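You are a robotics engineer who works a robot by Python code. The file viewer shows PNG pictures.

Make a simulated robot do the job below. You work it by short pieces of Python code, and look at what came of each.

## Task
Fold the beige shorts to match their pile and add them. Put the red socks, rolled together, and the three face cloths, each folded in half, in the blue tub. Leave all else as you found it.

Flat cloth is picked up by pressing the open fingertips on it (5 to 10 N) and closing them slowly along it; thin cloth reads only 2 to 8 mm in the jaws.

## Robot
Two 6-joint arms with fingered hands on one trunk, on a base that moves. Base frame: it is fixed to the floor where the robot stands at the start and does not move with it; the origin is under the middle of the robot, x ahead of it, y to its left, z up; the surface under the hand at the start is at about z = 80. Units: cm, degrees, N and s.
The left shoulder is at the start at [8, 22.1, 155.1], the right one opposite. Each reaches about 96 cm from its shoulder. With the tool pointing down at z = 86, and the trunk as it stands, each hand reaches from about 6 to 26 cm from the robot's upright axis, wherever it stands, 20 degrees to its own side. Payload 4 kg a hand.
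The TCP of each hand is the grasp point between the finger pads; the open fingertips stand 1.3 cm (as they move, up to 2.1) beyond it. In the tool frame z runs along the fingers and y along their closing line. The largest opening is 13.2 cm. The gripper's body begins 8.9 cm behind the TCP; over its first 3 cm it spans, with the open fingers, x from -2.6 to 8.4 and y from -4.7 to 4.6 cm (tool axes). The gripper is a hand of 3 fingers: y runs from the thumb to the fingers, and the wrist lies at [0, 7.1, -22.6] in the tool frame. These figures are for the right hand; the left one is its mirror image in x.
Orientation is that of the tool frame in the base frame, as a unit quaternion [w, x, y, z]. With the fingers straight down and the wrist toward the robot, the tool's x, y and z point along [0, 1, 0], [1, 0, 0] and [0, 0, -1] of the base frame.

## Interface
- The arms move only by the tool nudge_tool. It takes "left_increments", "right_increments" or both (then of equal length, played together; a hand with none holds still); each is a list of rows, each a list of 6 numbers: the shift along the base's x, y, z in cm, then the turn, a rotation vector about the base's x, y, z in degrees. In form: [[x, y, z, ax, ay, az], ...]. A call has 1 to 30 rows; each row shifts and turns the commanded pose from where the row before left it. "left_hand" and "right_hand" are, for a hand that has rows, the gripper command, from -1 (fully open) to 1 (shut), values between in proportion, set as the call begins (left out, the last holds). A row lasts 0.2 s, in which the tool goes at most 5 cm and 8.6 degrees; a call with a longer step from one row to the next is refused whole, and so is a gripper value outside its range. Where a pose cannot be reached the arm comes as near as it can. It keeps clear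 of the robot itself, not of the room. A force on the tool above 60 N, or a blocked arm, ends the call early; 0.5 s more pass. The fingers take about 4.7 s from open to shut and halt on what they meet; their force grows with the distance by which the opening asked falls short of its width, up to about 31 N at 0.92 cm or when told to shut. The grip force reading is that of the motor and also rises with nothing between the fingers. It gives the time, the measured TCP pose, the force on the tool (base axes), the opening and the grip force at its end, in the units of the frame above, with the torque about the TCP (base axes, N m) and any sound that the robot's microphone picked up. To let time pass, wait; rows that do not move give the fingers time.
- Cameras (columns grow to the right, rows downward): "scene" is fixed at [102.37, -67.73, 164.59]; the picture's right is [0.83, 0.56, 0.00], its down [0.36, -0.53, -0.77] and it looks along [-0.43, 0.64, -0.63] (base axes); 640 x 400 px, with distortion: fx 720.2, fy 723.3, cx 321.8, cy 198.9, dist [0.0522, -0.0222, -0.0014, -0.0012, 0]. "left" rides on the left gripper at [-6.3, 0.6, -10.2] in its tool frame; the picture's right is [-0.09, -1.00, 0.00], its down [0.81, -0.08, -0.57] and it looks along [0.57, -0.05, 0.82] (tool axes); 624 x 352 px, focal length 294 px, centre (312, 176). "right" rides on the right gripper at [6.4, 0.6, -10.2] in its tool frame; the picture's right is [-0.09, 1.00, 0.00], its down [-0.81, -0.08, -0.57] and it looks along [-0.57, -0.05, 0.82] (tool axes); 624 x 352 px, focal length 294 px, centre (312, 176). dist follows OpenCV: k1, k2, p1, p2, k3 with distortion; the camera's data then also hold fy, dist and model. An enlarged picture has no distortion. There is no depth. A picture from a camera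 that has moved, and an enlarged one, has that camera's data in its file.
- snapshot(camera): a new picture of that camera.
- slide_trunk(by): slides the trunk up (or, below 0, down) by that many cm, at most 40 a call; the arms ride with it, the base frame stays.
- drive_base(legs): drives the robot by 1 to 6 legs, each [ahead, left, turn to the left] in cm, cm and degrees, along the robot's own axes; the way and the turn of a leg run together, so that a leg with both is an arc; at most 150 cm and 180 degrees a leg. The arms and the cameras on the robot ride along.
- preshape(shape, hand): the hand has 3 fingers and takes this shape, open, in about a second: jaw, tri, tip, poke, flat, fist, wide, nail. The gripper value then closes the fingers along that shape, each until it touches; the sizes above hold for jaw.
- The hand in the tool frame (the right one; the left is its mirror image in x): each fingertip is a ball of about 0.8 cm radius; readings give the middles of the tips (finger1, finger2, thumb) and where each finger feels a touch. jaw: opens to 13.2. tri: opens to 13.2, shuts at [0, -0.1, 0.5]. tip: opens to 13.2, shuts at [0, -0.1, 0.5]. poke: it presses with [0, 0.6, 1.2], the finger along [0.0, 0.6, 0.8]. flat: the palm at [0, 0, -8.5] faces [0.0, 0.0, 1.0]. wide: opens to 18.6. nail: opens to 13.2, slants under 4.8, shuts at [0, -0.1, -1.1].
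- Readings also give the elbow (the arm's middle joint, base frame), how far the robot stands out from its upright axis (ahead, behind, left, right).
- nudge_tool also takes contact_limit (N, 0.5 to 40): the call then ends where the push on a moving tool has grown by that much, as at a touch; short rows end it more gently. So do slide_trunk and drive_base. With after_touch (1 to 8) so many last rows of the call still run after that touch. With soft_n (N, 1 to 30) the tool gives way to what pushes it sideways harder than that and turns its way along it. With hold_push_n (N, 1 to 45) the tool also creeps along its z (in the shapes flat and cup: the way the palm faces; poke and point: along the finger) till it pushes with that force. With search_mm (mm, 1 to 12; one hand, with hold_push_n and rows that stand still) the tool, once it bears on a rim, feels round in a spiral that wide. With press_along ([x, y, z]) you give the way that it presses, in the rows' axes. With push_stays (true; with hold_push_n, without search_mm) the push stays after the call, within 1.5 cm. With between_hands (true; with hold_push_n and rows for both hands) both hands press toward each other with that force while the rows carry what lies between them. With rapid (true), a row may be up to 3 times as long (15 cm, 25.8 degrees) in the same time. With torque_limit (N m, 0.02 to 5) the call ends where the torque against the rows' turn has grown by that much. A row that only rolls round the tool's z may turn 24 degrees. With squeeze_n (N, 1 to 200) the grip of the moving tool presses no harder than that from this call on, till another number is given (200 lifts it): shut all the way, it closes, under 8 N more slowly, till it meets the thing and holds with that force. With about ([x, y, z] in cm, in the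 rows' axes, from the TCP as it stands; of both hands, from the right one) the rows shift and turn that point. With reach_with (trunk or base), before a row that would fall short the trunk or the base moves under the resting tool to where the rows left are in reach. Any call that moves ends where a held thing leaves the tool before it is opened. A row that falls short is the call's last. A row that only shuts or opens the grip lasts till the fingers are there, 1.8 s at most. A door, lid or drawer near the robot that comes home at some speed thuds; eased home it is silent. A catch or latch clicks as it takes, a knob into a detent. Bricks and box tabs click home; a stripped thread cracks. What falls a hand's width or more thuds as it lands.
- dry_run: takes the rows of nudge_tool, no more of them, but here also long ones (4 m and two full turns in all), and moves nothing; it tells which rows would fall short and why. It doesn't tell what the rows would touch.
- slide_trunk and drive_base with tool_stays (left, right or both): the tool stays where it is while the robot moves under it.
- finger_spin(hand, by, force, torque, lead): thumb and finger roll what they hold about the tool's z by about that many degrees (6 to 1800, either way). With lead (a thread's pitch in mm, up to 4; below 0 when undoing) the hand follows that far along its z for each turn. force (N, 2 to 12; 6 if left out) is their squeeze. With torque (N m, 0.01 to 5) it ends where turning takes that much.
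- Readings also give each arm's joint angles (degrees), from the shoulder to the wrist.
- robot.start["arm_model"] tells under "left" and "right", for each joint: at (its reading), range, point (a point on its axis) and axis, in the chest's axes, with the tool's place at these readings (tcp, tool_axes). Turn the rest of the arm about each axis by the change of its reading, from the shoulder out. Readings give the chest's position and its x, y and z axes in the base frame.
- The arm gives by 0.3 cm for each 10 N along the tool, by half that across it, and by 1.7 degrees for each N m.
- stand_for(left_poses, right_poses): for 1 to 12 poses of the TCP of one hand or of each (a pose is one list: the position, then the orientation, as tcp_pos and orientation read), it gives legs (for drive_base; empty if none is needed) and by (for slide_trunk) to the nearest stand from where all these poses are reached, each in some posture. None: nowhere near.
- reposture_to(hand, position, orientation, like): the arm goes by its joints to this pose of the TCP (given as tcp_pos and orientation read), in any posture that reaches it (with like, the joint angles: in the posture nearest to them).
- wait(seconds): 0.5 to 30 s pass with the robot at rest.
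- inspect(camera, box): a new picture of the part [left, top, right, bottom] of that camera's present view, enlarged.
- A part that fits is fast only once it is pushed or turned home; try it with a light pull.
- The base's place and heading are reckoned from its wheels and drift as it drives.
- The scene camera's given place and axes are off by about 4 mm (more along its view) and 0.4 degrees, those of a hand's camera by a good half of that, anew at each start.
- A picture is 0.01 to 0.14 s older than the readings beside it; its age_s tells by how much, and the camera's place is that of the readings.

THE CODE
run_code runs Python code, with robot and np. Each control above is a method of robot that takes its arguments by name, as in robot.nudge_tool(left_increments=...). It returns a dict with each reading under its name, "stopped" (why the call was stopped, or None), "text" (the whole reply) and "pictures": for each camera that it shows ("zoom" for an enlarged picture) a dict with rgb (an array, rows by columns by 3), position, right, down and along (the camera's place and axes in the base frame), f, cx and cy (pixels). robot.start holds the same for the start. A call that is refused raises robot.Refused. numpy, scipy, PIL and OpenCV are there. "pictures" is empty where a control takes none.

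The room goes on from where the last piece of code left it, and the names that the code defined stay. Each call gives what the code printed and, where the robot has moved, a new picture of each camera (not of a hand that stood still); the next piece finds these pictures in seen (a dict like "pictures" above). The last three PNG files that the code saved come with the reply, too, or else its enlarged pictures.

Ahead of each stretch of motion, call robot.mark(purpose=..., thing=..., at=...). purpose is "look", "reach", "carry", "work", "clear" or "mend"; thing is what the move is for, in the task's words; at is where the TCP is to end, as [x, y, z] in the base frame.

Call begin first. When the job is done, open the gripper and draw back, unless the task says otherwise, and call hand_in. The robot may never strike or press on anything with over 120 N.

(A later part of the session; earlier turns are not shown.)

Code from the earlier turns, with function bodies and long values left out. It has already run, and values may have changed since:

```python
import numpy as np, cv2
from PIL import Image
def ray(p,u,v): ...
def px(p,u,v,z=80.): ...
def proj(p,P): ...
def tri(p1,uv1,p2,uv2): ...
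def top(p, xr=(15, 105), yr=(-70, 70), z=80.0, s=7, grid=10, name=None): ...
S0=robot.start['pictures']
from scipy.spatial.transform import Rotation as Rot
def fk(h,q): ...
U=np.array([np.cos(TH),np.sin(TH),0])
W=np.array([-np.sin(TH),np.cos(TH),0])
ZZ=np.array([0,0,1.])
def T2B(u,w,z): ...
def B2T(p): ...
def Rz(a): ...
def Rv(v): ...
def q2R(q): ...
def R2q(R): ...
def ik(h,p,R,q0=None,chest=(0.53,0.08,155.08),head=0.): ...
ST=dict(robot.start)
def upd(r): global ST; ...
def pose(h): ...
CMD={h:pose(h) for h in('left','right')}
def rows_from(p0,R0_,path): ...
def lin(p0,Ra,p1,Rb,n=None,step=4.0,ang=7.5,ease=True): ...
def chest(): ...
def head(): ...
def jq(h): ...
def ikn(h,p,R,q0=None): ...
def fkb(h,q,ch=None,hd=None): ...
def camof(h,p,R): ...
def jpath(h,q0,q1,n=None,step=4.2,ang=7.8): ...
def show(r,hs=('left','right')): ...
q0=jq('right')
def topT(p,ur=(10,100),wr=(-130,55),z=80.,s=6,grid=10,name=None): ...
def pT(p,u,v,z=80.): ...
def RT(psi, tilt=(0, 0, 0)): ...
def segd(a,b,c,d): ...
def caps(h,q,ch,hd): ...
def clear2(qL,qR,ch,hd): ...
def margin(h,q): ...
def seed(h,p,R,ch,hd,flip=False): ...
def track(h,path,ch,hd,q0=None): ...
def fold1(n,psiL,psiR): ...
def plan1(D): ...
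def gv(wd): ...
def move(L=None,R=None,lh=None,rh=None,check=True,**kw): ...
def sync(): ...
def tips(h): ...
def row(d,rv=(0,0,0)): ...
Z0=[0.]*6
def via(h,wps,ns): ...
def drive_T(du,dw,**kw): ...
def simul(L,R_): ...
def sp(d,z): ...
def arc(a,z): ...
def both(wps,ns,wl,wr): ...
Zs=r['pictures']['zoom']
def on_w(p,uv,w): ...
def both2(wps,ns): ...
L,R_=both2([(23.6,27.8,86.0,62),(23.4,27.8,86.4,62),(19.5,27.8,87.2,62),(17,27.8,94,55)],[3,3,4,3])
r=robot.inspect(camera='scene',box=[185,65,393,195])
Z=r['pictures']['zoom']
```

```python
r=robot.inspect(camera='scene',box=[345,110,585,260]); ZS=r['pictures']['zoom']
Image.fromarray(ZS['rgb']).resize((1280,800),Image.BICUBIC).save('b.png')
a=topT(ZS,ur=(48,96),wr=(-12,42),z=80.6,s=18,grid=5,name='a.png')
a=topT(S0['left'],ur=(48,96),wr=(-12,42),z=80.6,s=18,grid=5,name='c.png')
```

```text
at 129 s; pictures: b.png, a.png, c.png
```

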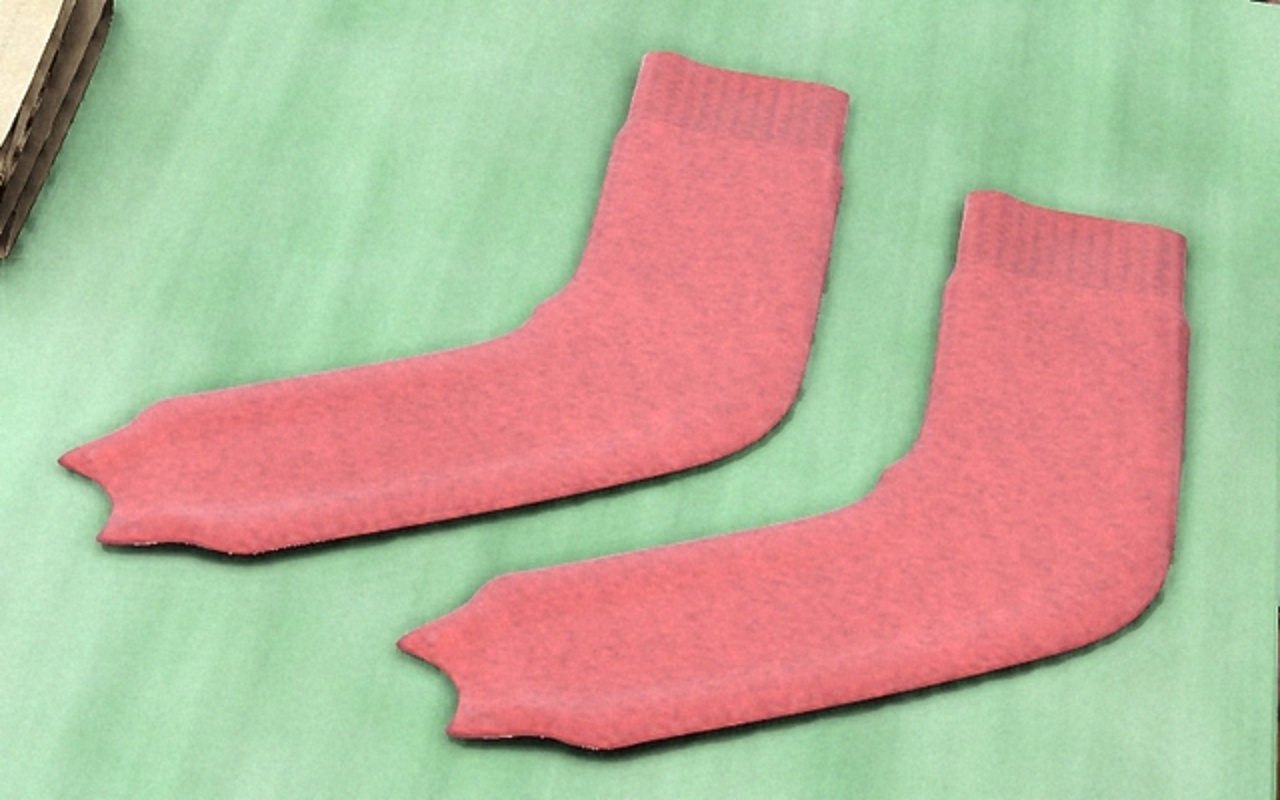

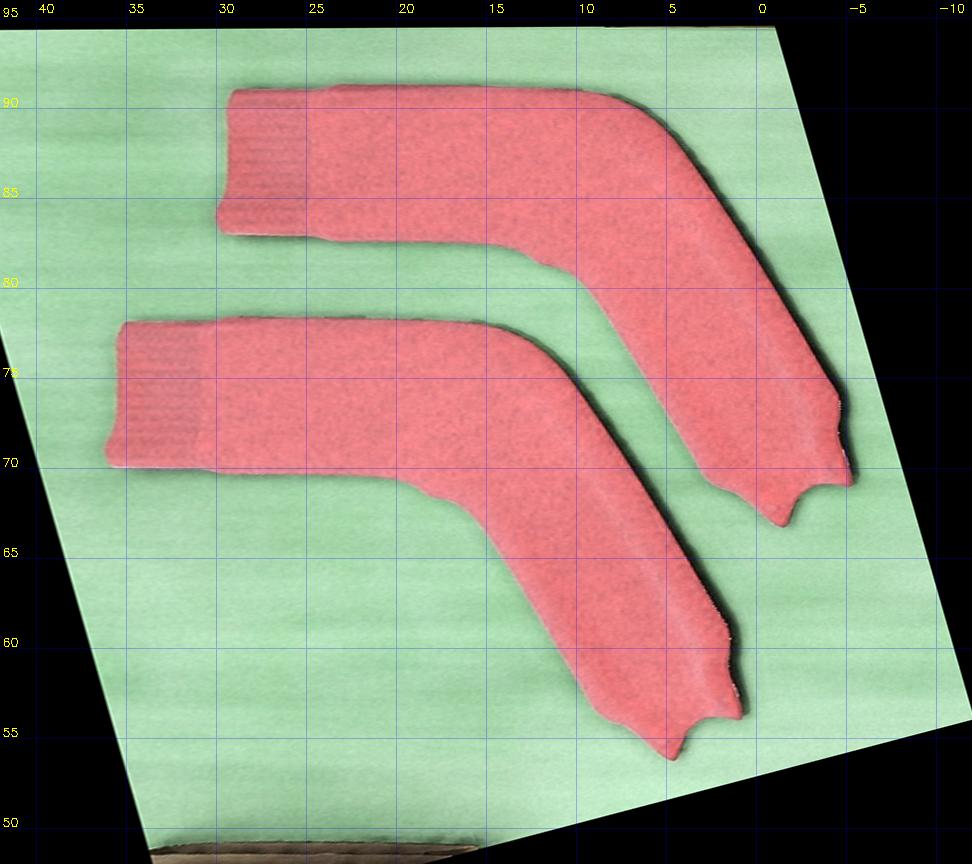

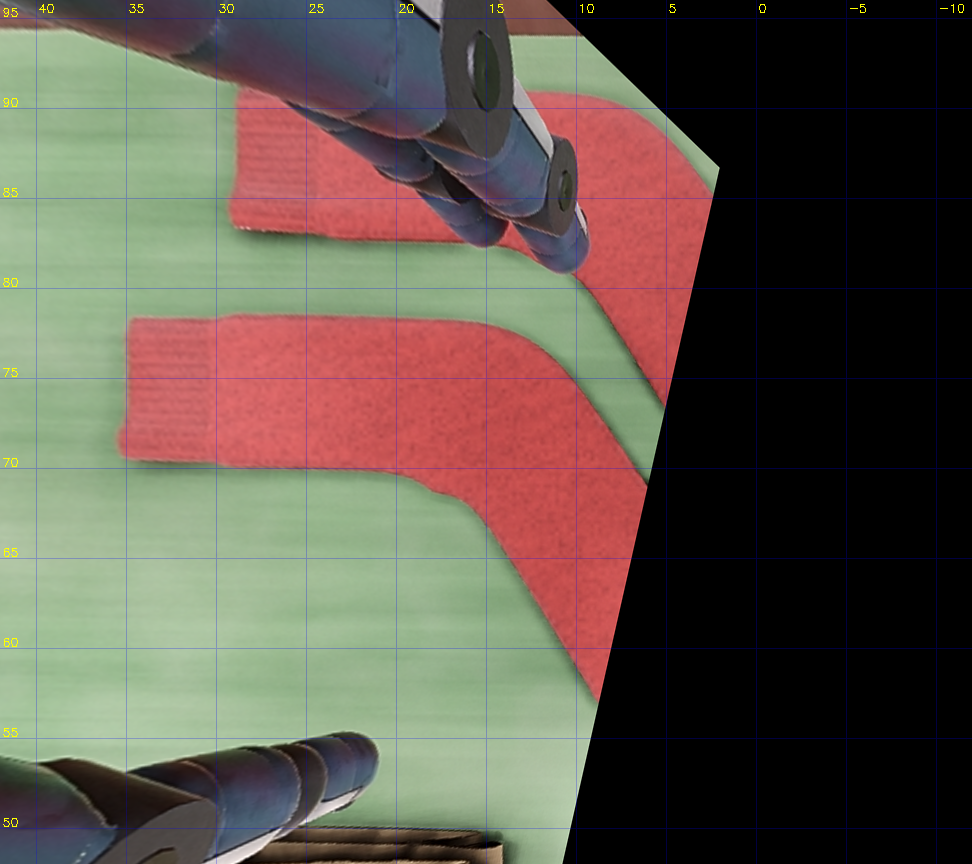

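```python
PL=seen['left']
print('leg foot',pT(PL,603,100,0),pT(PL,598,120,0),'other',pT(PL,480,90,0))
print('column face',on_w(seen['scene'],(65,150),17.5),on_w(seen['scene'],(45,40),17.5),'robot',B2T(chest()))
print('base rim', [pT(seen['scene'],*uv,z) for uv in[(135,223),(5,300),(45,345)] for z in (20,30)])
for ur,wr,dz in [(10,3,-20),(12,3,-20),(12,3,-25)]:
    ch=T2B(ur,wr,155.1+dz)
    L=[(T2B(87.2,23.6,82),RT(-152)),(T2B(87.2,23.6,95),RT(-152)),(T2B(74.2,29.6,82.5),RT(-152))]
    R_=[(T2B(73,-0.9,82),RT(122)),(T2B(73,-0.9,95),RT(122)),(T2B(60,5.1,82.5),RT(122))]
    qL,eL=track('left',L,ch,18);qR,eR=track('right',R_,ch,18)
    print(ur,wr,dz);print(np.c_[qL,eL].round(0));print(np.c_[qR,eR].round(0));print([round(clear2(a,b,ch,18)) for a,b in zip(qL,qR)],[B2T(fkb('left',q,ch,18)[2][3]).round(0) for q in qL])
```

```text
leg foot [22.7 41.1  0. ] [21.  45.7  0. ] other [51.4 49.3  0. ]
column face [-17.3  17.5  68. ] [-14.6  17.5  95.7] robot [-13.58107386  17.32471451 155.11      ]
base rim [array([-23.5,  46.4,  20. ]), array([-16.6,  36.6,  30. ]), array([-42. ,   8.7,  20. ]), array([-33.8,   1.5,  30. ]), array([-23.3,  -1.7,  20. ]), array([-16.4,  -8.3,  30. ])]
10 3 -20
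[[  -4.   47.    0.   35.  -26.  -51. -137.    0.]
 [  -4.   46.    0.   59.  -21.  -72. -147.    0.]
 [   1.   20.    0.   83.  -18.  -67. -152.    0.]]
[[ -25.   31.    0.   64.  -40.  -90.  -99.    0.]
 [ -25.   35.    0.   80.  -41. -105. -112.    0.]
 [ -38.   18.    0.   86.  -41. -104.  -94.    0.]]
[4, 4, 3] [array([ 48.,  23., 113.]), array([ 47.,  23., 112.]), array([ 34.,  25., 101.])]
12 3 -20
[[  -4.   41.    0.   47.  -25.  -55. -139.    0.]
 [  -4.   42.    0.   67.  -21.  -75. -148.    0.]
 [   1.   17.    0.   88.  -18.  -68. -152.    0.]]
[[ -26.   28.    0.   70.  -40.  -92.  -99.    0.]
 [ -26.   32.    0.   85.  -42. -107. -112.    0.]
 [ -40.   15.    0.   89.  -41. -106.  -94.    0.]]
[4, 4, 3] [array([ 47.,  23., 109.]), array([ 47.,  23., 110.]), array([ 34.,  25., 100.])]
12 3 -25
[[  -4.   40.    0.   57.  -23.  -64. -144.    0.]
 [  -4.   45.    0.   71.  -20.  -81. -151.    0.]
 [   1.   18.    0.   94.  -17.  -76. -155.    0.]]
[[ -26.   29.    0.   77.  -40.  -98. -105.    0.]
 [ -26.   35.    0.   88.  -43. -112. -117.    0.]
 [ -39.   17.    0.   96.  -43. -112. -100.    0.]]
[4, 4, 3] [array([ 47.,  23., 104.]), array([ 49.,  23., 106.]), array([35., 25., 96.])]
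at 129 s; pictures: none, as the robot has not moved
```

```python
def drive_path(pts,turn=None,**kw):
    # pts: list of (du,dw) steps in table axes, no turning
    hd=ST['robot x, y, heading'][2]; legs=[]
    for du,dw in pts:
        v=Rz(-hd)@(U*du+W*dw); legs.append([float(v[0]),float(v[1]),0.])
    if turn: legs.append([0,0,float(turn)])
    r=upd(robot.drive_base(legs=legs,**kw));sync();return r
def japproach(tL=None,tR=None,lh=None,rh=None,qs=(None,None),verbose=True,go=True,lift=0.,**kw):
    P={};Q={}
    for h,t,q0 in (('left',tL,qs[0]),('right',tR,qs[1])):
        if t is None: Q[h]=jq(h); continue
        q,e=track(h,[t],chest(),head(),q0)
        if e[0]>0.3: raise RuntimeError('unreachable %s %s %s'%(h,q,e))
        Q[h]=q[0]
    n=max(len(jpath(h,jq(h),Q[h])) for h,t in(('left',tL),('right',tR)) if t is not None)
    for h,t in(('left',tL),('right',tR)):
        if t is not None:
            P[h]=jpath(h,jq(h),Q[h],n)
            # take out the model's small offset
            off=CMD[h][0]-fkb(h,jq(h))[0]
            P[h]=[(p+off*(1-(i+1)/n),R) for i,(p,R) in enumerate(P[h])]
    clr=min(clear2(jq('left')+(Q['left']-jq('left'))*t,jq('right')+(Q['right']-jq('right'))*t,chest(),head()) for t in np.linspace(0,1,9))
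    if verbose: print('rows',n,'clr',round(clr,1),{h:(Q[h].round(0).tolist(),'zmin',round(min(p[2] for p,_ in P[h]),1)) for h in P})
    if not go: return P
    if n>30:
        k=n//2
        move(P['left'][:k] if 'left' in P else None,P['right'][:k] if 'right' in P else None,lh,rh,**kw)
        return move(P['left'][k:] if 'left' in P else None,P['right'][k:] if 'right' in P else None,**kw)
    return move(P.get('left'),P.get('right'),lh,rh,**kw)
gL=T2B(87.2,23.6,85.5);gR=T2B(73.1,-0.9,85.5)
robot.mark(purpose='reach',thing='far red sock (cuff and toe)',at=gR.tolist())
r=drive_path([(4,-12.5),(19,0)]);show(r)
P=japproach((gL+ZZ*20,RT(-152)),(gR+ZZ*20,RT(122)),go=False)
print([B2T(p).round(0).tolist() for p,_ in P['left'][::3]])
```

```text
t 131.6 stopped: None
  left T [39.44 15.59 93.93] B [32.69, 27.01, 93.93] F [-0.5, 0.2, -0.9] w 4.55 g 0.1 q [-56.5, -35.6, 0.0, 115.6, -13.1, -72.8, 62.1]
  right T [40.02 -2.58 93.93] B [38.86, 9.91, 93.93] F [-1.7, -2.0, -1.5] w 4.65 g 0.1 q [-59.0, -32.3, 0.0, 114.0, -13.2, -73.8, 59.3]
  base [6.75, 7.54, 17.6] chest [7.22, 7.64, 155.11]
rows 26 clr -10.1 {'left': ([-6.0, 48.0, 0.0, 40.0, -26.0, -56.0, -138.0], 'zmin', np.float64(91.3)), 'right': ([-23.0, 32.0, 0.0, 69.0, -39.0, -93.0, -104.0], 'zmin', np.float64(93.8))}
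[[41.0, 13.0, 93.0], [47.0, 7.0, 92.0], [53.0, 2.0, 91.0], [58.0, -1.0, 91.0], [65.0, -2.0, 92.0], [71.0, 0.0, 93.0], [76.0, 4.0, 95.0], [82.0, 11.0, 99.0], [86.0, 20.0, 104.0]]
at 132 s; pictures: scene, right, left
```

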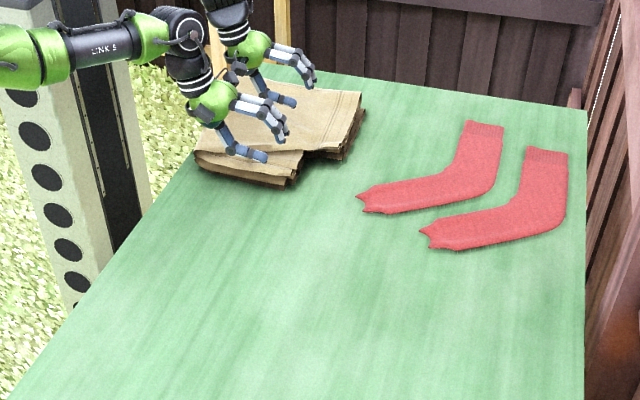

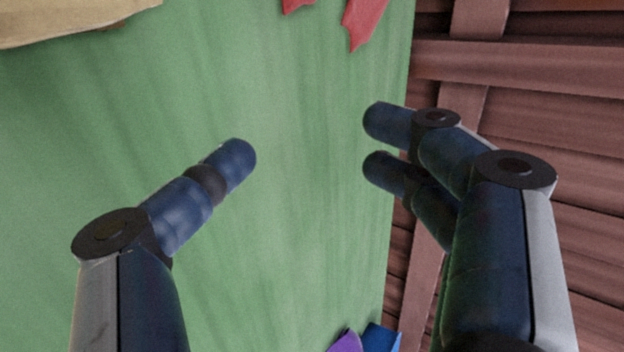

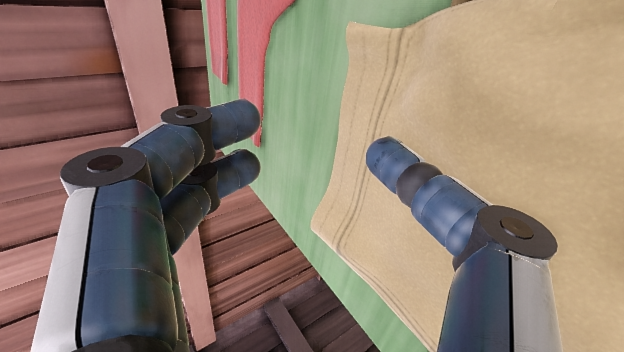

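```python
def decomp(R):
    # R = Rz(18) Rv(tilt) Rz(psi) R0  -> psi, tilt
    M=Rz(-18)@R; z=M[:,2]; ax=np.cross([0,0,-1.],z); s=np.linalg.norm(ax); ang=np.degrees(np.arctan2(s,-z[2]))
    tilt=ax/s*ang if s>1e-9 else np.zeros(3)
    y=(Rv(tilt).T@M)[:,1]
    return float(np.degrees(np.arctan2(y[1],y[0]))),tilt
def state(h,near=None):
    p,R=CMD[h]; ps,tl=decomp(R)
    if near is not None: ps=near+(ps-near+180)%360-180
    return np.r_[B2T(p),ps,tl[:2]]
from scipy.interpolate import PchipInterpolator
def S2P(s): return (T2B(*s[:3]),RT(s[3],(s[4],s[5],0)))
def curve(states,ts=None):
    states=np.array(states,float)
    ts=np.linspace(0,1,len(states)) if ts is None else np.array(ts,float)/ts[-1]
    return PchipInterpolator(ts,states) if len(states)>2 else (lambda t: states[0]+(states[1]-states[0])*t)
def sample(curves,step=4.0,ang=7.6,nmin=1):
    # common time, evenly spaced by the larger of the hands' steps
    T=np.linspace(0,1,121); cost=np.zeros(120)
    for c in curves:
        P=[S2P(c(t)) for t in T]
        cost=np.maximum(cost,[max(np.linalg.norm(P[i+1][0]-P[i][0])/step,np.degrees(Rot.from_matrix(P[i+1][1]@P[i][1].T).magnitude())/ang) for i in range(120)])
    cum=np.r_[0,np.cumsum(cost+1e-9)]; n=max(nmin,int(np.ceil(cum[-1])))
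    tt=np.interp(np.arange(1,n+1)/n*cum[-1],cum,T)
    return [[S2P(c(t)) for t in tt] for c in curves]
def plan(L=None,R=None,ts=None,step=4.0,ang=7.6,nmin=1,near=(None,None),quiet=False):
    cs=[];hs=[]
    for h,w,nr in(('left',L,near[0]),('right',R,near[1])):
        if w is not None:
            w=[list(x)+[0]*(6-len(x)) for x in w]
            cs.append(curve([state(h,w[0][3] if nr is None else nr)]+w,None if ts is None else [0]+list(ts)));hs.append(h)
    P=dict(zip(hs,sample(cs,step,ang,nmin)));n=len(P[hs[0]])
    Q={}
    for h in('left','right'):
        if h in P:
            Q[h],e=track(h,P[h],chest(),head(),jq(h))
            if not quiet: print(h,'rows',n,'err',e.max().round(2),'at',int(e.argmax()),'margin',round(min(margin(h,q) for q in Q[h])),'end',Q[h][-1].round(0).tolist(),'elbow zmin',round(min(fkb(h,q)[2][3][2] for q in Q[h])),'wrist zmin',round(min(fkb(h,q)[2][5][2] for q in Q[h])),'maxdq',np.abs(np.diff(np.vstack([jq(h),Q[h]]),axis=0)).max().round(0))
        else: Q[h]=[jq(h)]*n
    if not quiet: print('clr',[round(clear2(a,b,chest(),head())) for a,b in list(zip(Q['left'],Q['right']))[::max(1,n//12)]],round(clear2(Q['left'][-1],Q['right'][-1],chest(),head())))
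    return P.get('left'),P.get('right')
def run(PLR,lh=None,rh=None,**kw):
    L,R_=PLR;n=len(L if L is not None else R_)
    if n>30:
        k=(n+1)//2
        r=move(L[:k] if L else None,R_[:k] if R_ else None,lh,rh,**kw)
        if r['stopped']: return r
        return run((L[k:] if L else None,R_[k:] if R_ else None),**kw)
    return move(L,R_,lh,rh,**kw)
print(state('left'),state('right'))
PLR=plan(L=[(62,26,101,-70,0,-38),(87.2,23.6,105.5,-152)],R=[(56,-8,100,55,0,-38),(73.1,-0.9,105.5,122)])
print(robot.dry_run(left_increments=rows_from(*CMD['left'],PLR[0]),right_increments=rows_from(*CMD['right'],PLR[1]))['text'].split('\n')[0])
```

```text
[ 39.43658654  15.58627096  93.93         2.25896181   2.05682961
 -54.58586873] [ 40.02041464  -2.58343032  93.93         2.29108887   1.93175886
 -55.00588369]
left rows 22 err 0.0 at 19 margin 24 end [-6.0, 48.0, 0.0, 40.0, -26.0, -56.0, -138.0] elbow zmin 117 wrist zmin 114 maxdq 17.0
right rows 22 err 0.0 at 21 margin 10 end [-23.0, 32.0, 0.0, 69.0, -39.0, -93.0, -104.0] elbow zmin 117 wrist zmin 114 maxdq 11.0
clr [2, 5, 8, 10, 11, 11, 11, 11, 11, 10, 9, 9, 8, 8, 7, 7, 6, 6, 6, 5, 5, 4] 4
every row is in reach
at 132 s; pictures: scene
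```

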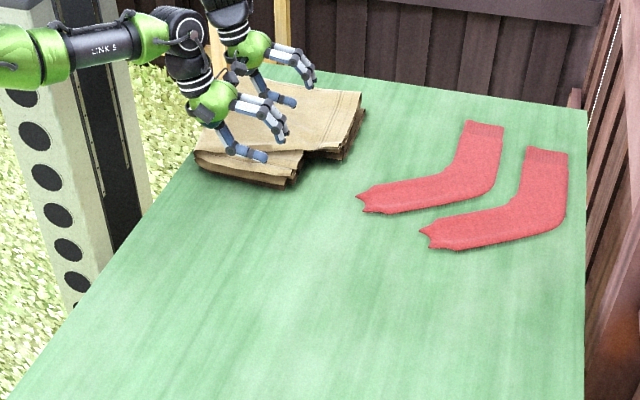

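```python
r=run(PLR,gv(5.0),gv(5.0))
r=upd(robot.slide_trunk(by=-20));sync();show(r)
```

```text
t 140.3 stopped: None
  left T [87.13 23.56 85.64] B [75.59, 49.33, 85.64] F [0.5, 0.4, 0.6] w 5.03 g 0.1 q [-5.8, 45.7, 0.0, 45.4, -25.0, -58.7, -139.1]
  right T [73.09 -0.86 85.57] B [69.78, 21.77, 85.57] F [0.2, 0.1, 0.4] w 5.03 g 0.1 q [-23.5, 30.7, 0.0, 71.6, -39.6, -93.6, -104.4]
  base [6.74, 7.53, 17.6] chest [7.49, 7.76, 135.13]
at 140 s; pictures: scene, right, left
```

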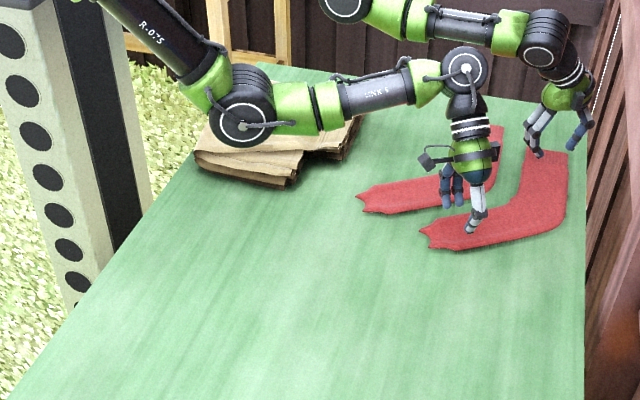

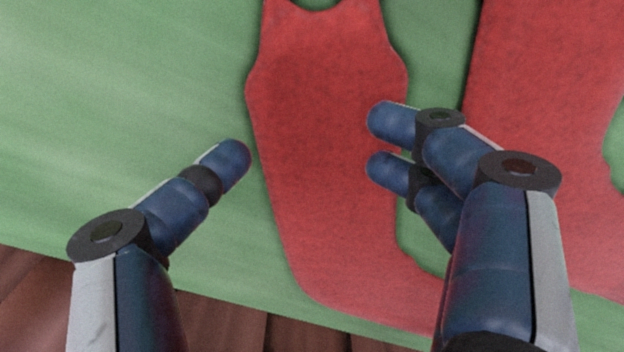

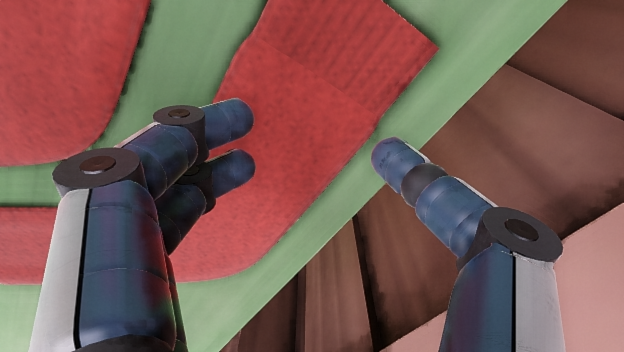

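```python
a=topT(seen['left'],ur=(65,96),wr=(-5,35),z=80.8,s=18,grid=5,name='a.png')
a=topT(seen['right'],ur=(60,96),wr=(-12,25),z=80.8,s=18,grid=5,name='b.png')
print(B2T(tri(seen['left'],(439,48),ZS,(1187/2,234/2))[0]))
print(pT(seen['left'],439,48,80.8),pT(ZS,1187/2,234/2,80.8))
print(pT(seen['right'],245,92,80.6),pT(ZS,612/2,750/2,80.6),pT(seen['right'],408,80,80.6),pT(ZS,492/2,577/2,80.6))
```

```text
[91.01434716 29.74048967 80.01088155]
[90.4 29.7 80.8] [91.1 28.7 80.8]
[73.8 -4.5 80.6] [74.3 -4.8 80.6] [69.4  2.7 80.6] [69.3  2.4 80.6]
at 140 s; pictures: a.png, b.png
```

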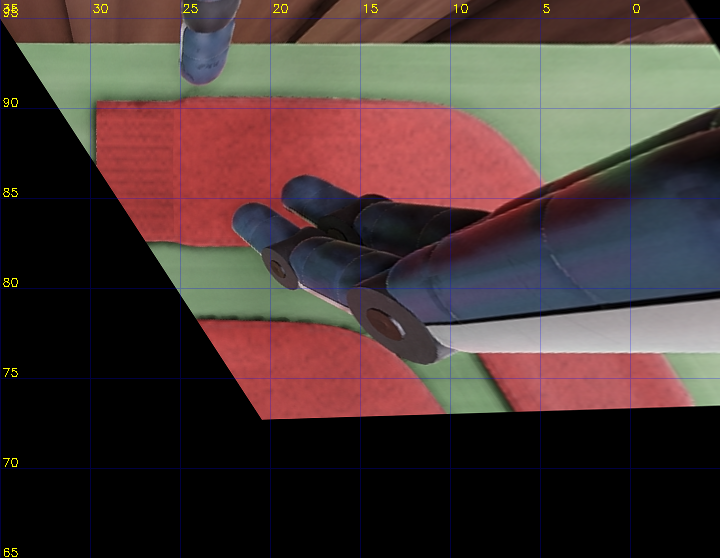

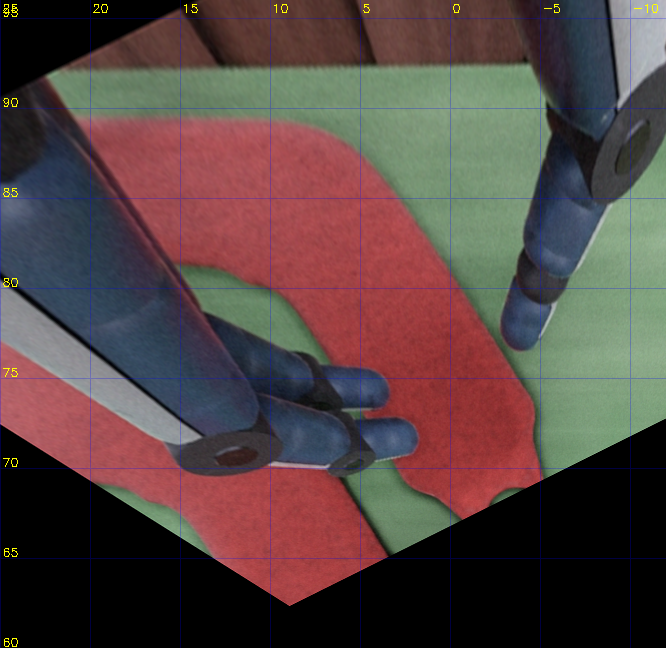

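```python
def pinch(hands,push=7,n=14,pre=6,shift=None):
    a={h+'_increments':[Z0]*pre for h in hands}
    r=upd(robot.nudge_tool(**a,hold_push_n=push));sync()
    zs={h:round(float(pose(h)[0][2]),2) for h in hands};print('pressed at',zs,[ST[h+'_contact_force'] for h in hands])
    a={h+'_increments':([Z0]*n if shift is None or h not in shift else [row(shift[h]/(n-3))]*(n-3)+[Z0]*3) for h in hands};a.update({h+'_hand':1 for h in hands})
    r=upd(robot.nudge_tool(**a,hold_push_n=push));sync();return r
r=run(plan(L=[(86.7,25.3,82.7,-155)],R=[(72.3,-0.4,82.7,122)],step=1.8,quiet=True))
r=pinch(['left','right'],push=6,n=13);show(r)
```

```text
pressed at {'left': 81.53, 'right': 81.55} [[-0.3, 1.7, 8.0], [-1.1, -0.7, 6.0]]
t 149.6 stopped: None
  left T [86.69 25.26 81.51] B [74.64, 50.81, 81.51] F [0.0, -0.9, 6.2] w 0.0 g 31.1 q [-4.0, 45.9, 0.0, 37.7, -24.4, -50.2, -140.2]
  right T [72.22 -0.44 81.5 ] B [68.82, 21.9, 81.5] F [-0.3, 2.7, 5.5] w 0.0 g 30.7 q [-24.1, 29.3, 0.0, 66.8, -39.5, -89.2, -100.0]
  base [6.73, 7.53, 17.6] chest [7.27, 7.69, 135.17]
at 150 s; pictures: scene, right, left
```

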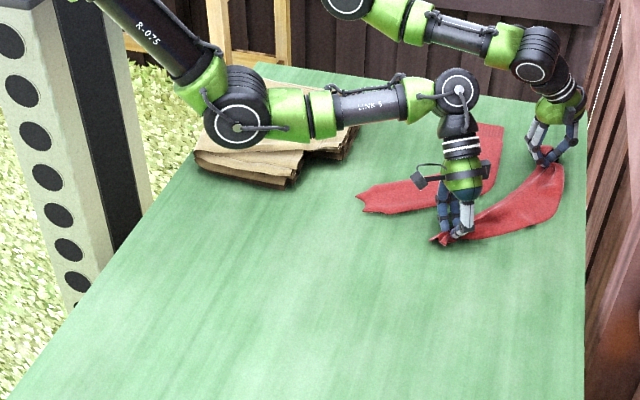

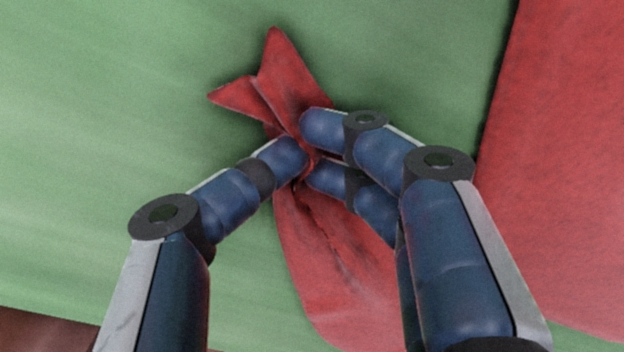

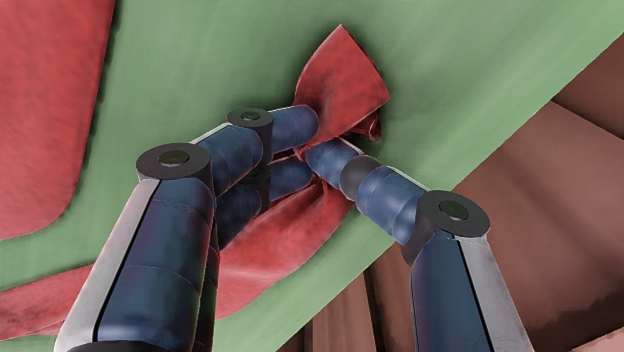

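```python
robot.mark(purpose='carry',thing='far red sock onto the near one',at=T2B(59.3,5.6,82.3).tolist())
def off(du,dw,z): return (86.7+du,25.3+dw,z,-155),(72.25+du,-0.4+dw,z,122)
W_=[off(-0.5,0.5,88),off(-2.5,1.5,93),off(-8,4,88),off(-12.8,6,82.6)]
r=run(plan(L=[w[0] for w in W_],R=[w[1] for w in W_],step=2.5));show(r)
r=robot.inspect(camera='scene',box=[345,110,585,260]); Z=r['pictures']['zoom']
a=topT(Z,ur=(48,96),wr=(-12,42),z=80.6,s=16,grid=5,name='a.png')
```

```text
left rows 12 err 0.0 at 1 margin 17 end [2.0, 20.0, 0.0, 83.0, -16.0, -66.0, -155.0] elbow zmin 101 wrist zmin 105 maxdq 6.0
right rows 12 err 0.0 at 10 margin 9 end [-37.0, 17.0, 0.0, 88.0, -41.0, -104.0, -96.0] elbow zmin 100 wrist zmin 105 maxdq 4.0
clr [6, 6, 6, 6, 6, 5, 5, 5, 5, 5, 5, 4] 4
t 152.6 stopped: None
  left T [73.8  31.36 82.37] B [60.5, 52.63, 82.37] F [0.3, -0.2, 0.1] w 0.0 g 31.3 q [1.9, 19.2, 0.0, 84.0, -16.0, -66.4, -155.2]
  right T [59.44  5.61 82.27] B [54.8, 23.7, 82.27] F [-0.1, 1.3, 0.5] w 0.0 g 31.0 q [-36.9, 16.2, 0.0, 88.1, -41.3, -103.9, -95.9]
  base [6.74, 7.53, 17.6] chest [7.29, 7.74, 135.17]
at 153 s; pictures: scene, right, left, a.png
```

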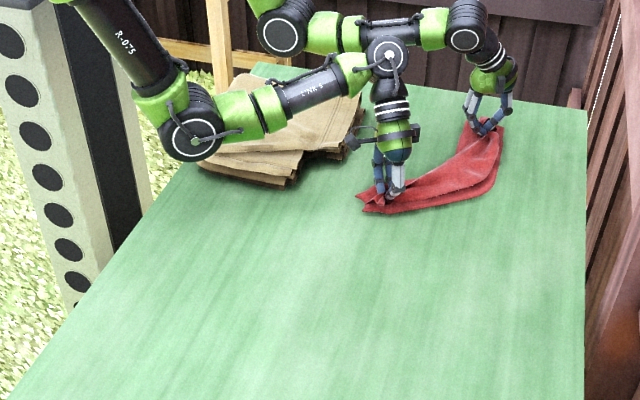

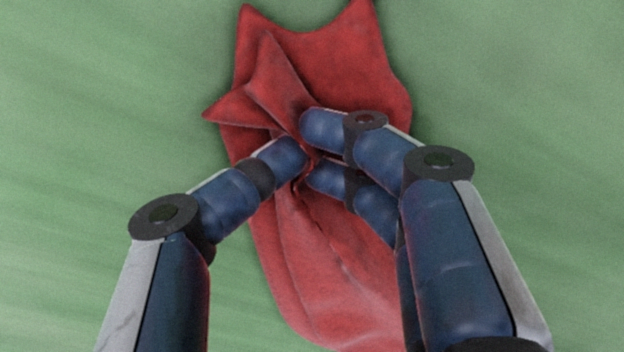

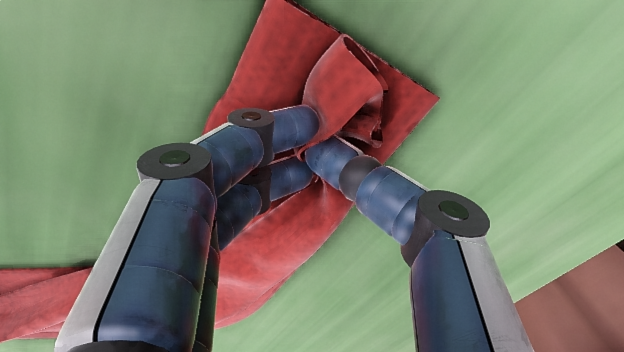

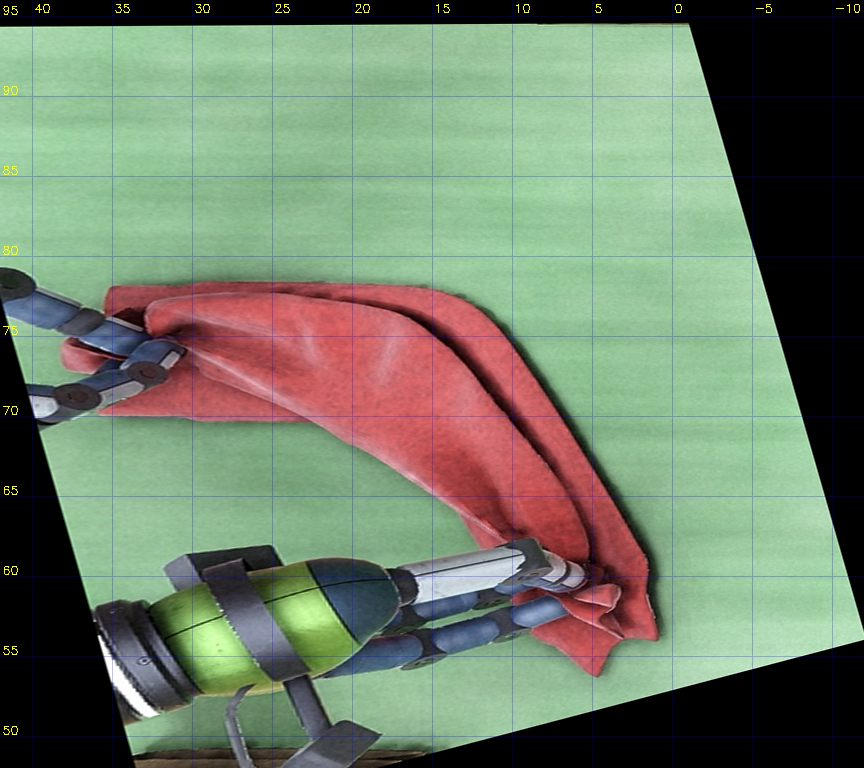

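```python
robot.mark(purpose='clear',thing='far red sock',at=T2B(59.4,5.6,86).tolist())
r=run(plan(L=[(73.9,31.3,81.9,-155)],R=[(59.4,5.6,81.9,122)],quiet=True))
L=[CMD['left']]*10;R_=[CMD['right']]*10
r=move(L,R_,gv(5.2),gv(5.2));show(r)
def flipR(d,psi,t):
    # d: rolling direction (deg from +u); t>0: wrist ahead
    ax=np.array([-np.sin(np.radians(d)),np.cos(np.radians(d))])*t
    return ax
for dz in (0,8):
  ch=chest()+ZZ*dz
  for (u,w,d) in [(57,4,32),(66,9.5,32),(73,17,70),(74,27,90)]:
    for h,psi in(('left',d-180),('right',d)):
        out=[];q=None
        for t in (0,-25,-45):
            ax=flipR(d,psi,t);qq,e=track(h,[(T2B(u,w,83),RT(psi,(ax[0],ax[1],0)))],ch,head(),q);q=qq[0];out.append((t,round(e[0],1),round(q[5]),round(q[6])))
            if t==0:q0=q
        q=q0
        for t in (25,45,60,75):
            ax=flipR(d,psi,t);qq,e=track(h,[(T2B(u,w,83),RT(psi,(ax[0],ax[1],0)))],ch,head(),q);q=qq[0];out.append((t,round(e[0],1),round(q[5]),round(q[6])))
        print(dz,(u,w,d),h,[(a,float(b),c,d_) for a,b,c,d_ in sorted(out)])
```

```text
t 157.2 stopped: None
  left T [73.95 31.32 81.87] B [60.65, 52.64, 81.87] F [-0.3, -0.5, 1.1] w 5.2 g 0.0 q [1.8, 19.1, 0.0, 83.3, -16.3, -65.3, -154.8]
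  right T [59.35  5.53 81.89] B [54.74, 23.6, 81.89] F [-0.4, 0.5, 0.4] w 5.25 g 0.1 q [-37.0, 15.7, 0.0, 88.1, -41.3, -103.3, -95.3]
  base [6.74, 7.53, 17.6] chest [7.29, 7.74, 135.16]
0 (57, 4, 32) left [(-45, 0.0, -89, -89), (-25, 0.0, -87, -103), (0, 0.0, -92, -116), (25, 0.0, -99, -124), (45, 0.0, -103, -128), (60, 0.0, -103, -131), (75, 0.0, -101, -137)]
0 (57, 4, 32) right [(-45, 0.0, -102, -6), (-25, 2.9, -115, -5), (0, 10.4, -115, -6), (25, 6.8, -115, -4), (45, 11.7, -115, -5), (60, 16.3, -115, -7), (75, 21.0, -115, -13)]
0 (66, 9.5, 32) left [(-45, 0.0, -75, -90), (-25, 0.0, -75, -108), (0, 0.0, -83, -124), (25, 0.0, -92, -132), (45, 0.0, -94, -136), (60, 0.1, -83, -143), (75, 3.4, -88, -144)]
0 (66, 9.5, 32) right [(-45, 0.0, -99, -4), (-25, 1.0, -115, -4), (0, 1.5, -115, -3), (25, 5.7, -115, -3), (45, 12.4, -115, -4), (60, 17.4, -115, -5), (75, 22.4, -115, -10)]
0 (73, 17, 70) left [(-45, 0.0, -99, -72), (-25, 0.0, -95, -86), (0, 0.0, -95, -97), (25, 0.0, -94, -104), (45, 0.0, -92, -110), (60, 0.0, -87, -117), (75, 1.7, -80, -125)]
0 (73, 17, 70) right [(-45, 0.0, -90, -46), (-25, 0.0, -99, -41), (0, 3.5, -99, -34), (25, 9.2, -109, -34), (45, 13.8, -115, -37), (60, 17.2, -115, -42), (75, 20.5, -115, -52)]
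0 (74, 27, 90) left [(-45, 0.9, -103, -59), (-25, 0.0, -102, -78), (0, 0.0, -100, -89), (25, 0.0, -97, -95), (45, 0.0, -94, -101), (60, 0.0, -90, -107), (75, 0.1, -78, -121)]
0 (74, 27, 90) right [(-45, 0.8, -67, -61), (-25, 2.8, -77, -50), (0, 6.8, -88, -43), (25, 11.6, -96, -43), (45, 15.7, -102, -46), (60, 18.6, -105, -50), (75, 21.4, -106, -57)]
8 (57, 4, 32) left [(-45, 0.0, -88, -75), (-25, 0.0, -81, -90), (0, 0.0, -81, -108), (25, 0.0, -86, -121), (45, 0.0, -89, -129), (60, 0.0, -87, -135), (75, 2.0, -80, -143)]
8 (57, 4, 32) right [(-45, 0.0, -89, -6), (-25, 0.0, -111, -5), (0, 4.8, -115, -4), (25, 2.2, -115, -3), (45, 8.9, -115, -4), (60, 14.0, -115, -5), (75, 19.0, -115, -7)]
8 (66, 9.5, 32) left [(-45, 0.0, -74, -75), (-25, 0.0, -68, -95), (0, 0.0, -72, -116), (25, 0.0, -79, -130), (45, 0.0, -76, -138), (60, 2.8, -72, -143), (75, 6.2, -77, -145)]
8 (66, 9.5, 32) right [(-45, 0.0, -86, -5), (-25, 0.0, -104, -4), (0, 0.9, -103, -3), (25, 7.5, -114, -3), (45, 13.1, -115, -3), (60, 17.5, -115, -4), (75, 22.2, -115, -6)]
8 (73, 17, 70) left [(-45, 2.2, -92, -53), (-25, 0.0, -87, -70), (0, 0.0, -84, -88), (25, 0.0, -80, -101), (45, 0.0, -72, -112), (60, 2.0, -67, -121), (75, 4.7, -69, -126)]
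8 (73, 17, 70) right [(-45, 0.0, -74, -47), (-25, 0.9, -76, -37), (0, 5.8, -89, -31), (25, 11.5, -99, -30), (45, 16.1, -106, -33), (60, 19.6, -111, -37), (75, 23.0, -114, -44)]
8 (74, 27, 90) left [(-45, 4.0, -95, -52), (-25, 0.6, -89, -56), (0, 0.0, -88, -79), (25, 0.0, -83, -91), (45, 0.0, -77, -102), (60, 0.7, -66, -114), (75, 3.1, -68, -121)]
8 (74, 27, 90) right [(-45, 3.7, -56, -58), (-25, 5.4, -67, -46), (0, 9.2, -78, -40), (25, 14.0, -88, -38), (45, 18.0, -94, -41), (60, 21.1, -98, -45), (75, 24.1, -100, -51)]
at 157 s; pictures: scene, right, left
```

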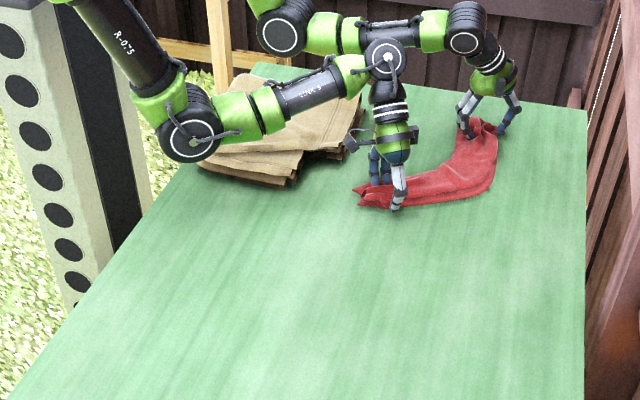

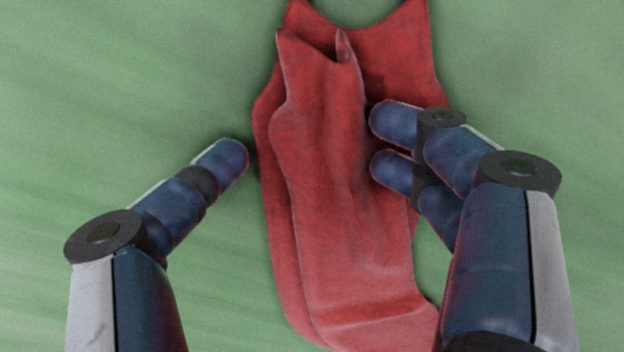

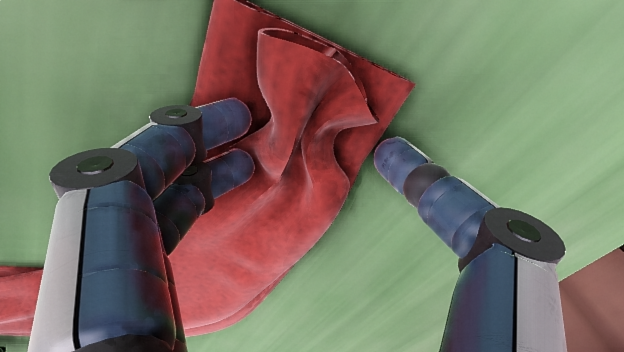

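```python
PR=seen['right']
print(pT(PR,277,30,81.3),pT(PR,341,29,81.5),pT(PR,356,28,80.4),pT(PR,253,105,80.4),pT(PR,440,90,80.4))
robot.mark(purpose='reach',thing='red socks (both toes)',at=T2B(58.7,5.3,84.5).tolist())
PLR=plan(L=[(73.5,30.5,88,-155),(66,19,91,-151),(58.7,5.3,85.5,-148)],R=[(59,4.5,88,122),(51,-20,95,126),(42,-40,97,135)],ts=[1,2.5,4.5])
r=run(PLR,lh=gv(4.5));show(r)
r=robot.inspect(camera='scene',box=[335,110,535,235]); Z=r['pictures']['zoom']
a=topT(Z,ur=(48,85),wr=(-8,42),z=80.6,s=16,grid=5,name='a.png')
```

```text
[55.7  2.3 81.3] [54.7  4.2 81.5] [54.6  4.8 80.4] [58.9  2.5 80.4] [55.   9.  80.4]
left rows 14 err 0.0 at 5 margin 16 end [-35.0, 11.0, 0.0, 101.0, -36.0, -93.0, -120.0] elbow zmin 99 wrist zmin 108 maxdq 6.0
right rows 14 err 1.89 at 13 margin 0 end [38.0, -6.0, 0.0, 141.0, -7.0, -95.0, -172.0] elbow zmin 98 wrist zmin 108 maxdq 9.0
clr [5, 6, 8, 11, 13, 16, 18, 20, 22, 23, 25, 26, 25, 23] 23
DRY: right hand would fall short: row 14 (row 14: joint 6 at its end (1 is at the shoulder); short by 2.6 cm and 2.0 degrees; no clear posture reaches the last pose from here; it does with the base 7.1 cm ahead and 7.1 to the left; it does with the tool turned by [-14.0, -5.0, 0.0] degrees about the base axes; with reach_with the robot looks for a place from which the rows are in reach)
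left fingertips at the last pose, as now bent (base frame): [[51.1, 21.3, 85.0], [53.0, 19.8, 85.0], [56.4, 25.8, 85.1]]
right fingertips at the last pose, as now bent (base frame): [[48.7, -24.6, 96.5], [49.7, -22.4, 96.5], [55.4, -26.6, 96.6]]
Traceback (most recent call last):
  File "code63", line 6, in <module>
    r=run(PLR,lh=gv(4.5));show(r)
  File "code57", line 49, in run
    return move(L,R_,lh,rh,**kw)
  File "code17", line 10, in move
    print('DRY:',d['text']); raise RuntimeError('falls short')
                             ^^^^^^^^^^^^^^^^^^^^^^^^^^^^^^^^^
RuntimeError: falls short
at 157 s; pictures: scene
```

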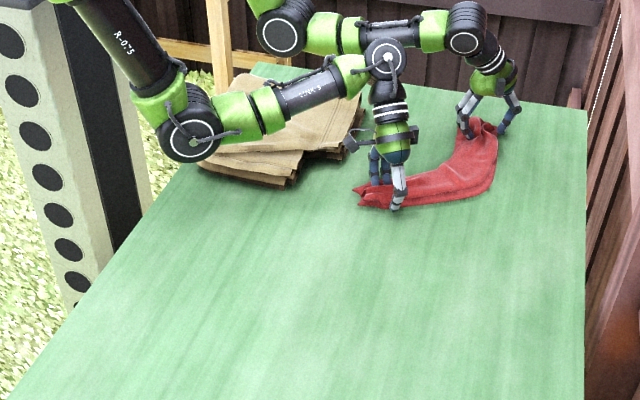

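```python
PLR=plan(L=[(73.5,30.5,88,-155),(66,19,91,-151),(58.7,5.3,85.5,-148)],R=[(59,4.5,88,122),(52,-18,93,120,0,-8),(46,-40,95,112,0,-15)],ts=[1,2.5,4.5])
r=run(PLR,lh=gv(4.5));show(r)
r=robot.inspect(camera='scene',box=[335,110,535,235]); Z=r['pictures']['zoom']
a=topT(Z,ur=(48,85),wr=(-8,42),z=80.6,s=16,grid=5,name='a.png')
```

```text
left rows 14 err 0.0 at 3 margin 16 end [-35.0, 11.0, 0.0, 101.0, -36.0, -93.0, -120.0] elbow zmin 99 wrist zmin 108 maxdq 6.0
right rows 14 err 0.0 at 11 margin 4 end [38.0, -10.0, 0.0, 138.0, -12.0, -83.0, -148.0] elbow zmin 98 wrist zmin 108 maxdq 9.0
clr [5, 6, 8, 10, 12, 14, 17, 19, 20, 22, 23, 25, 25, 23] 23
t 161.5 stopped: None
  left T [58.68  5.2  85.53] B [54.2, 23.08, 85.53] F [0.6, -0.1, 0.3] w 4.42 g 0.0 q [-35.5, 10.4, 0.0, 101.3, -36.9, -93.6, -120.3]
  right T [ 45.98 -40.02  95.  ] B [56.1, -23.85, 95.0] F [-0.6, -0.1, 0.2] w 5.25 g 0.0 q [38.0, -9.9, 0.0, 139.0, -11.5, -83.0, -148.9]
  base [6.73, 7.53, 17.6] chest [7.23, 7.5, 135.16]
at 161 s; pictures: scene, right, left, a.png
```

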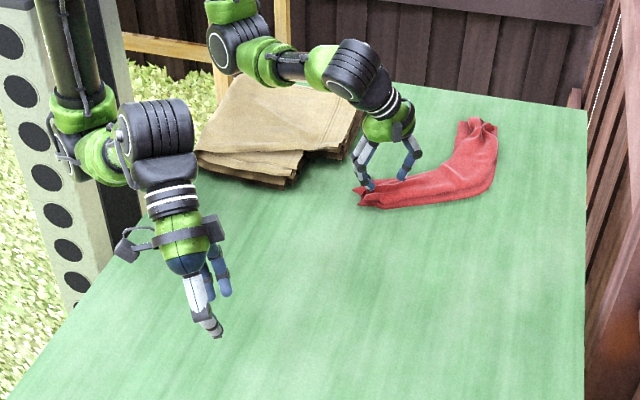

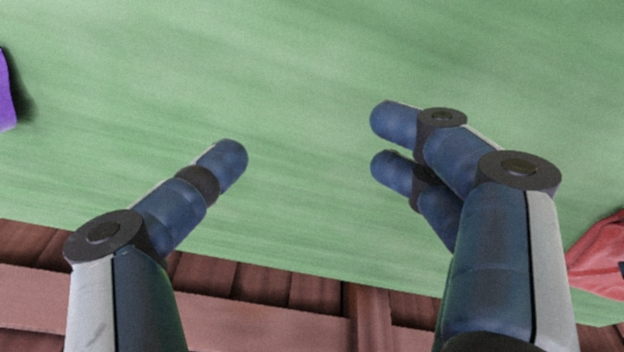

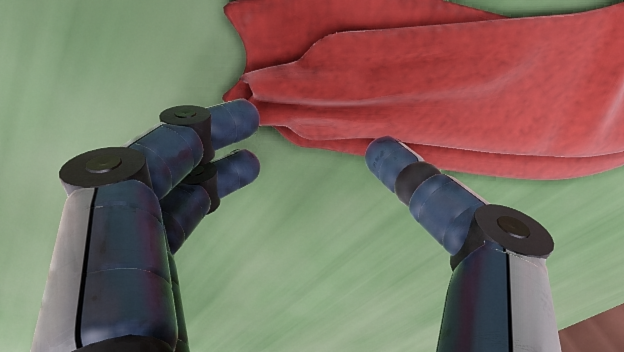

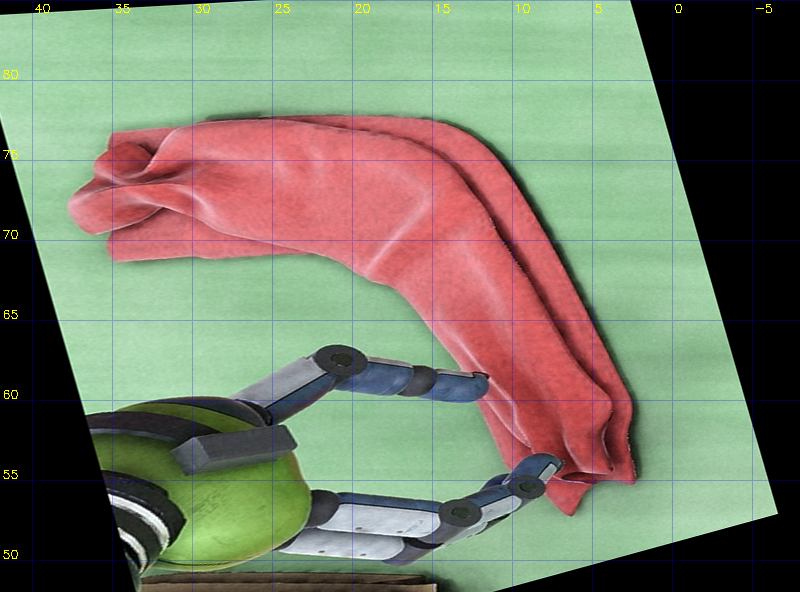

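```python
a=topT(seen['left'],ur=(50,72),wr=(-3,18),z=80.8,s=32,grid=1,name='a.png')
print([B2T(t).round(1) for t in tips('left')])
```

```text
[array([55.5,  4.6, 85. ]), array([56.7,  2.6, 85. ]), array([61.4,  6.9, 85.1])]
at 161 s; pictures: a.png
```

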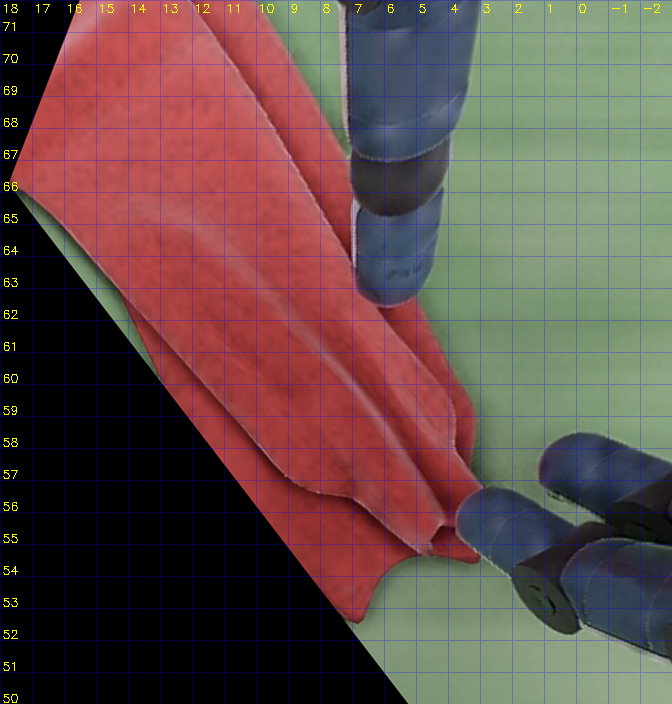

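```python
O=np.array([55,5.2]);dd=30.5
def dv(d): return np.array([np.cos(np.radians(d)),np.sin(np.radians(d))])
def rs(xy,z,d,t):
    ax=flipR(d,0,t); return (xy[0],xy[1],z,d-180,ax[0],ax[1])
def rx(x,z,t,d=None,o=None):
    d=dd if d is None else d; o=O if o is None else o
    return rs(o+dv(d)*x,z,d,t)
print(B2T(RT(-149.5,(*flipR(30.5,0,60),0))[:,2]))
robot.mark(purpose='work',thing='red socks: roll them together from the toes',at=T2B(*rx(12,83.7,60)[:3]).tolist())
r=run(plan(L=[rx(4.4,83.0,0)],step=2,quiet=True))
r=pinch(['left'],push=7,n=12,shift={'left':T2B(*(dv(dd)*2.2),0)});show(r,['left'])
r=run(plan(L=[rx(7.2,84.2,10),rx(9.5,85.6,35),rx(12,83.9,62)]));show(r,['left'])
r=robot.inspect(camera='scene',box=[345,130,505,230])
```

```text
[-0.74619274 -0.43954112 -0.5       ]
pressed at {'left': 81.72} [[-0.8, 1.6, 6.2]]
t 167.2 stopped: None
  left T [60.71  8.61 81.71] B [55.08, 26.95, 81.71] F [0.9, 0.6, 5.0] w 0.2 g 31.3 q [-30.0, 8.6, 0.0, 97.3, -34.4, -84.6, -122.1]
  base [6.74, 7.54, 17.6] chest [7.18, 7.48, 135.16]
left rows 9 err 0.0 at 6 margin 13 end [-6.0, 54.0, 0.0, 15.0, 13.0, -87.0, -146.0] elbow zmin 99 wrist zmin 101 maxdq 31.0
clr [25, 26, 27, 28, 28, 29, 29, 30, 30] 30
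t 170.4 stopped: None
  left T [65.34 11.29 83.68] B [58.65, 30.93, 83.68] F [-1.6, 0.7, -0.1] w 0.25 g 31.3 q [-6.4, 49.1, 0.0, 25.3, 12.9, -92.2, -144.5]
  base [6.73, 7.53, 17.6] chest [7.32, 7.58, 135.16]
at 170 s; pictures: scene, left, 155_zoom.png
```

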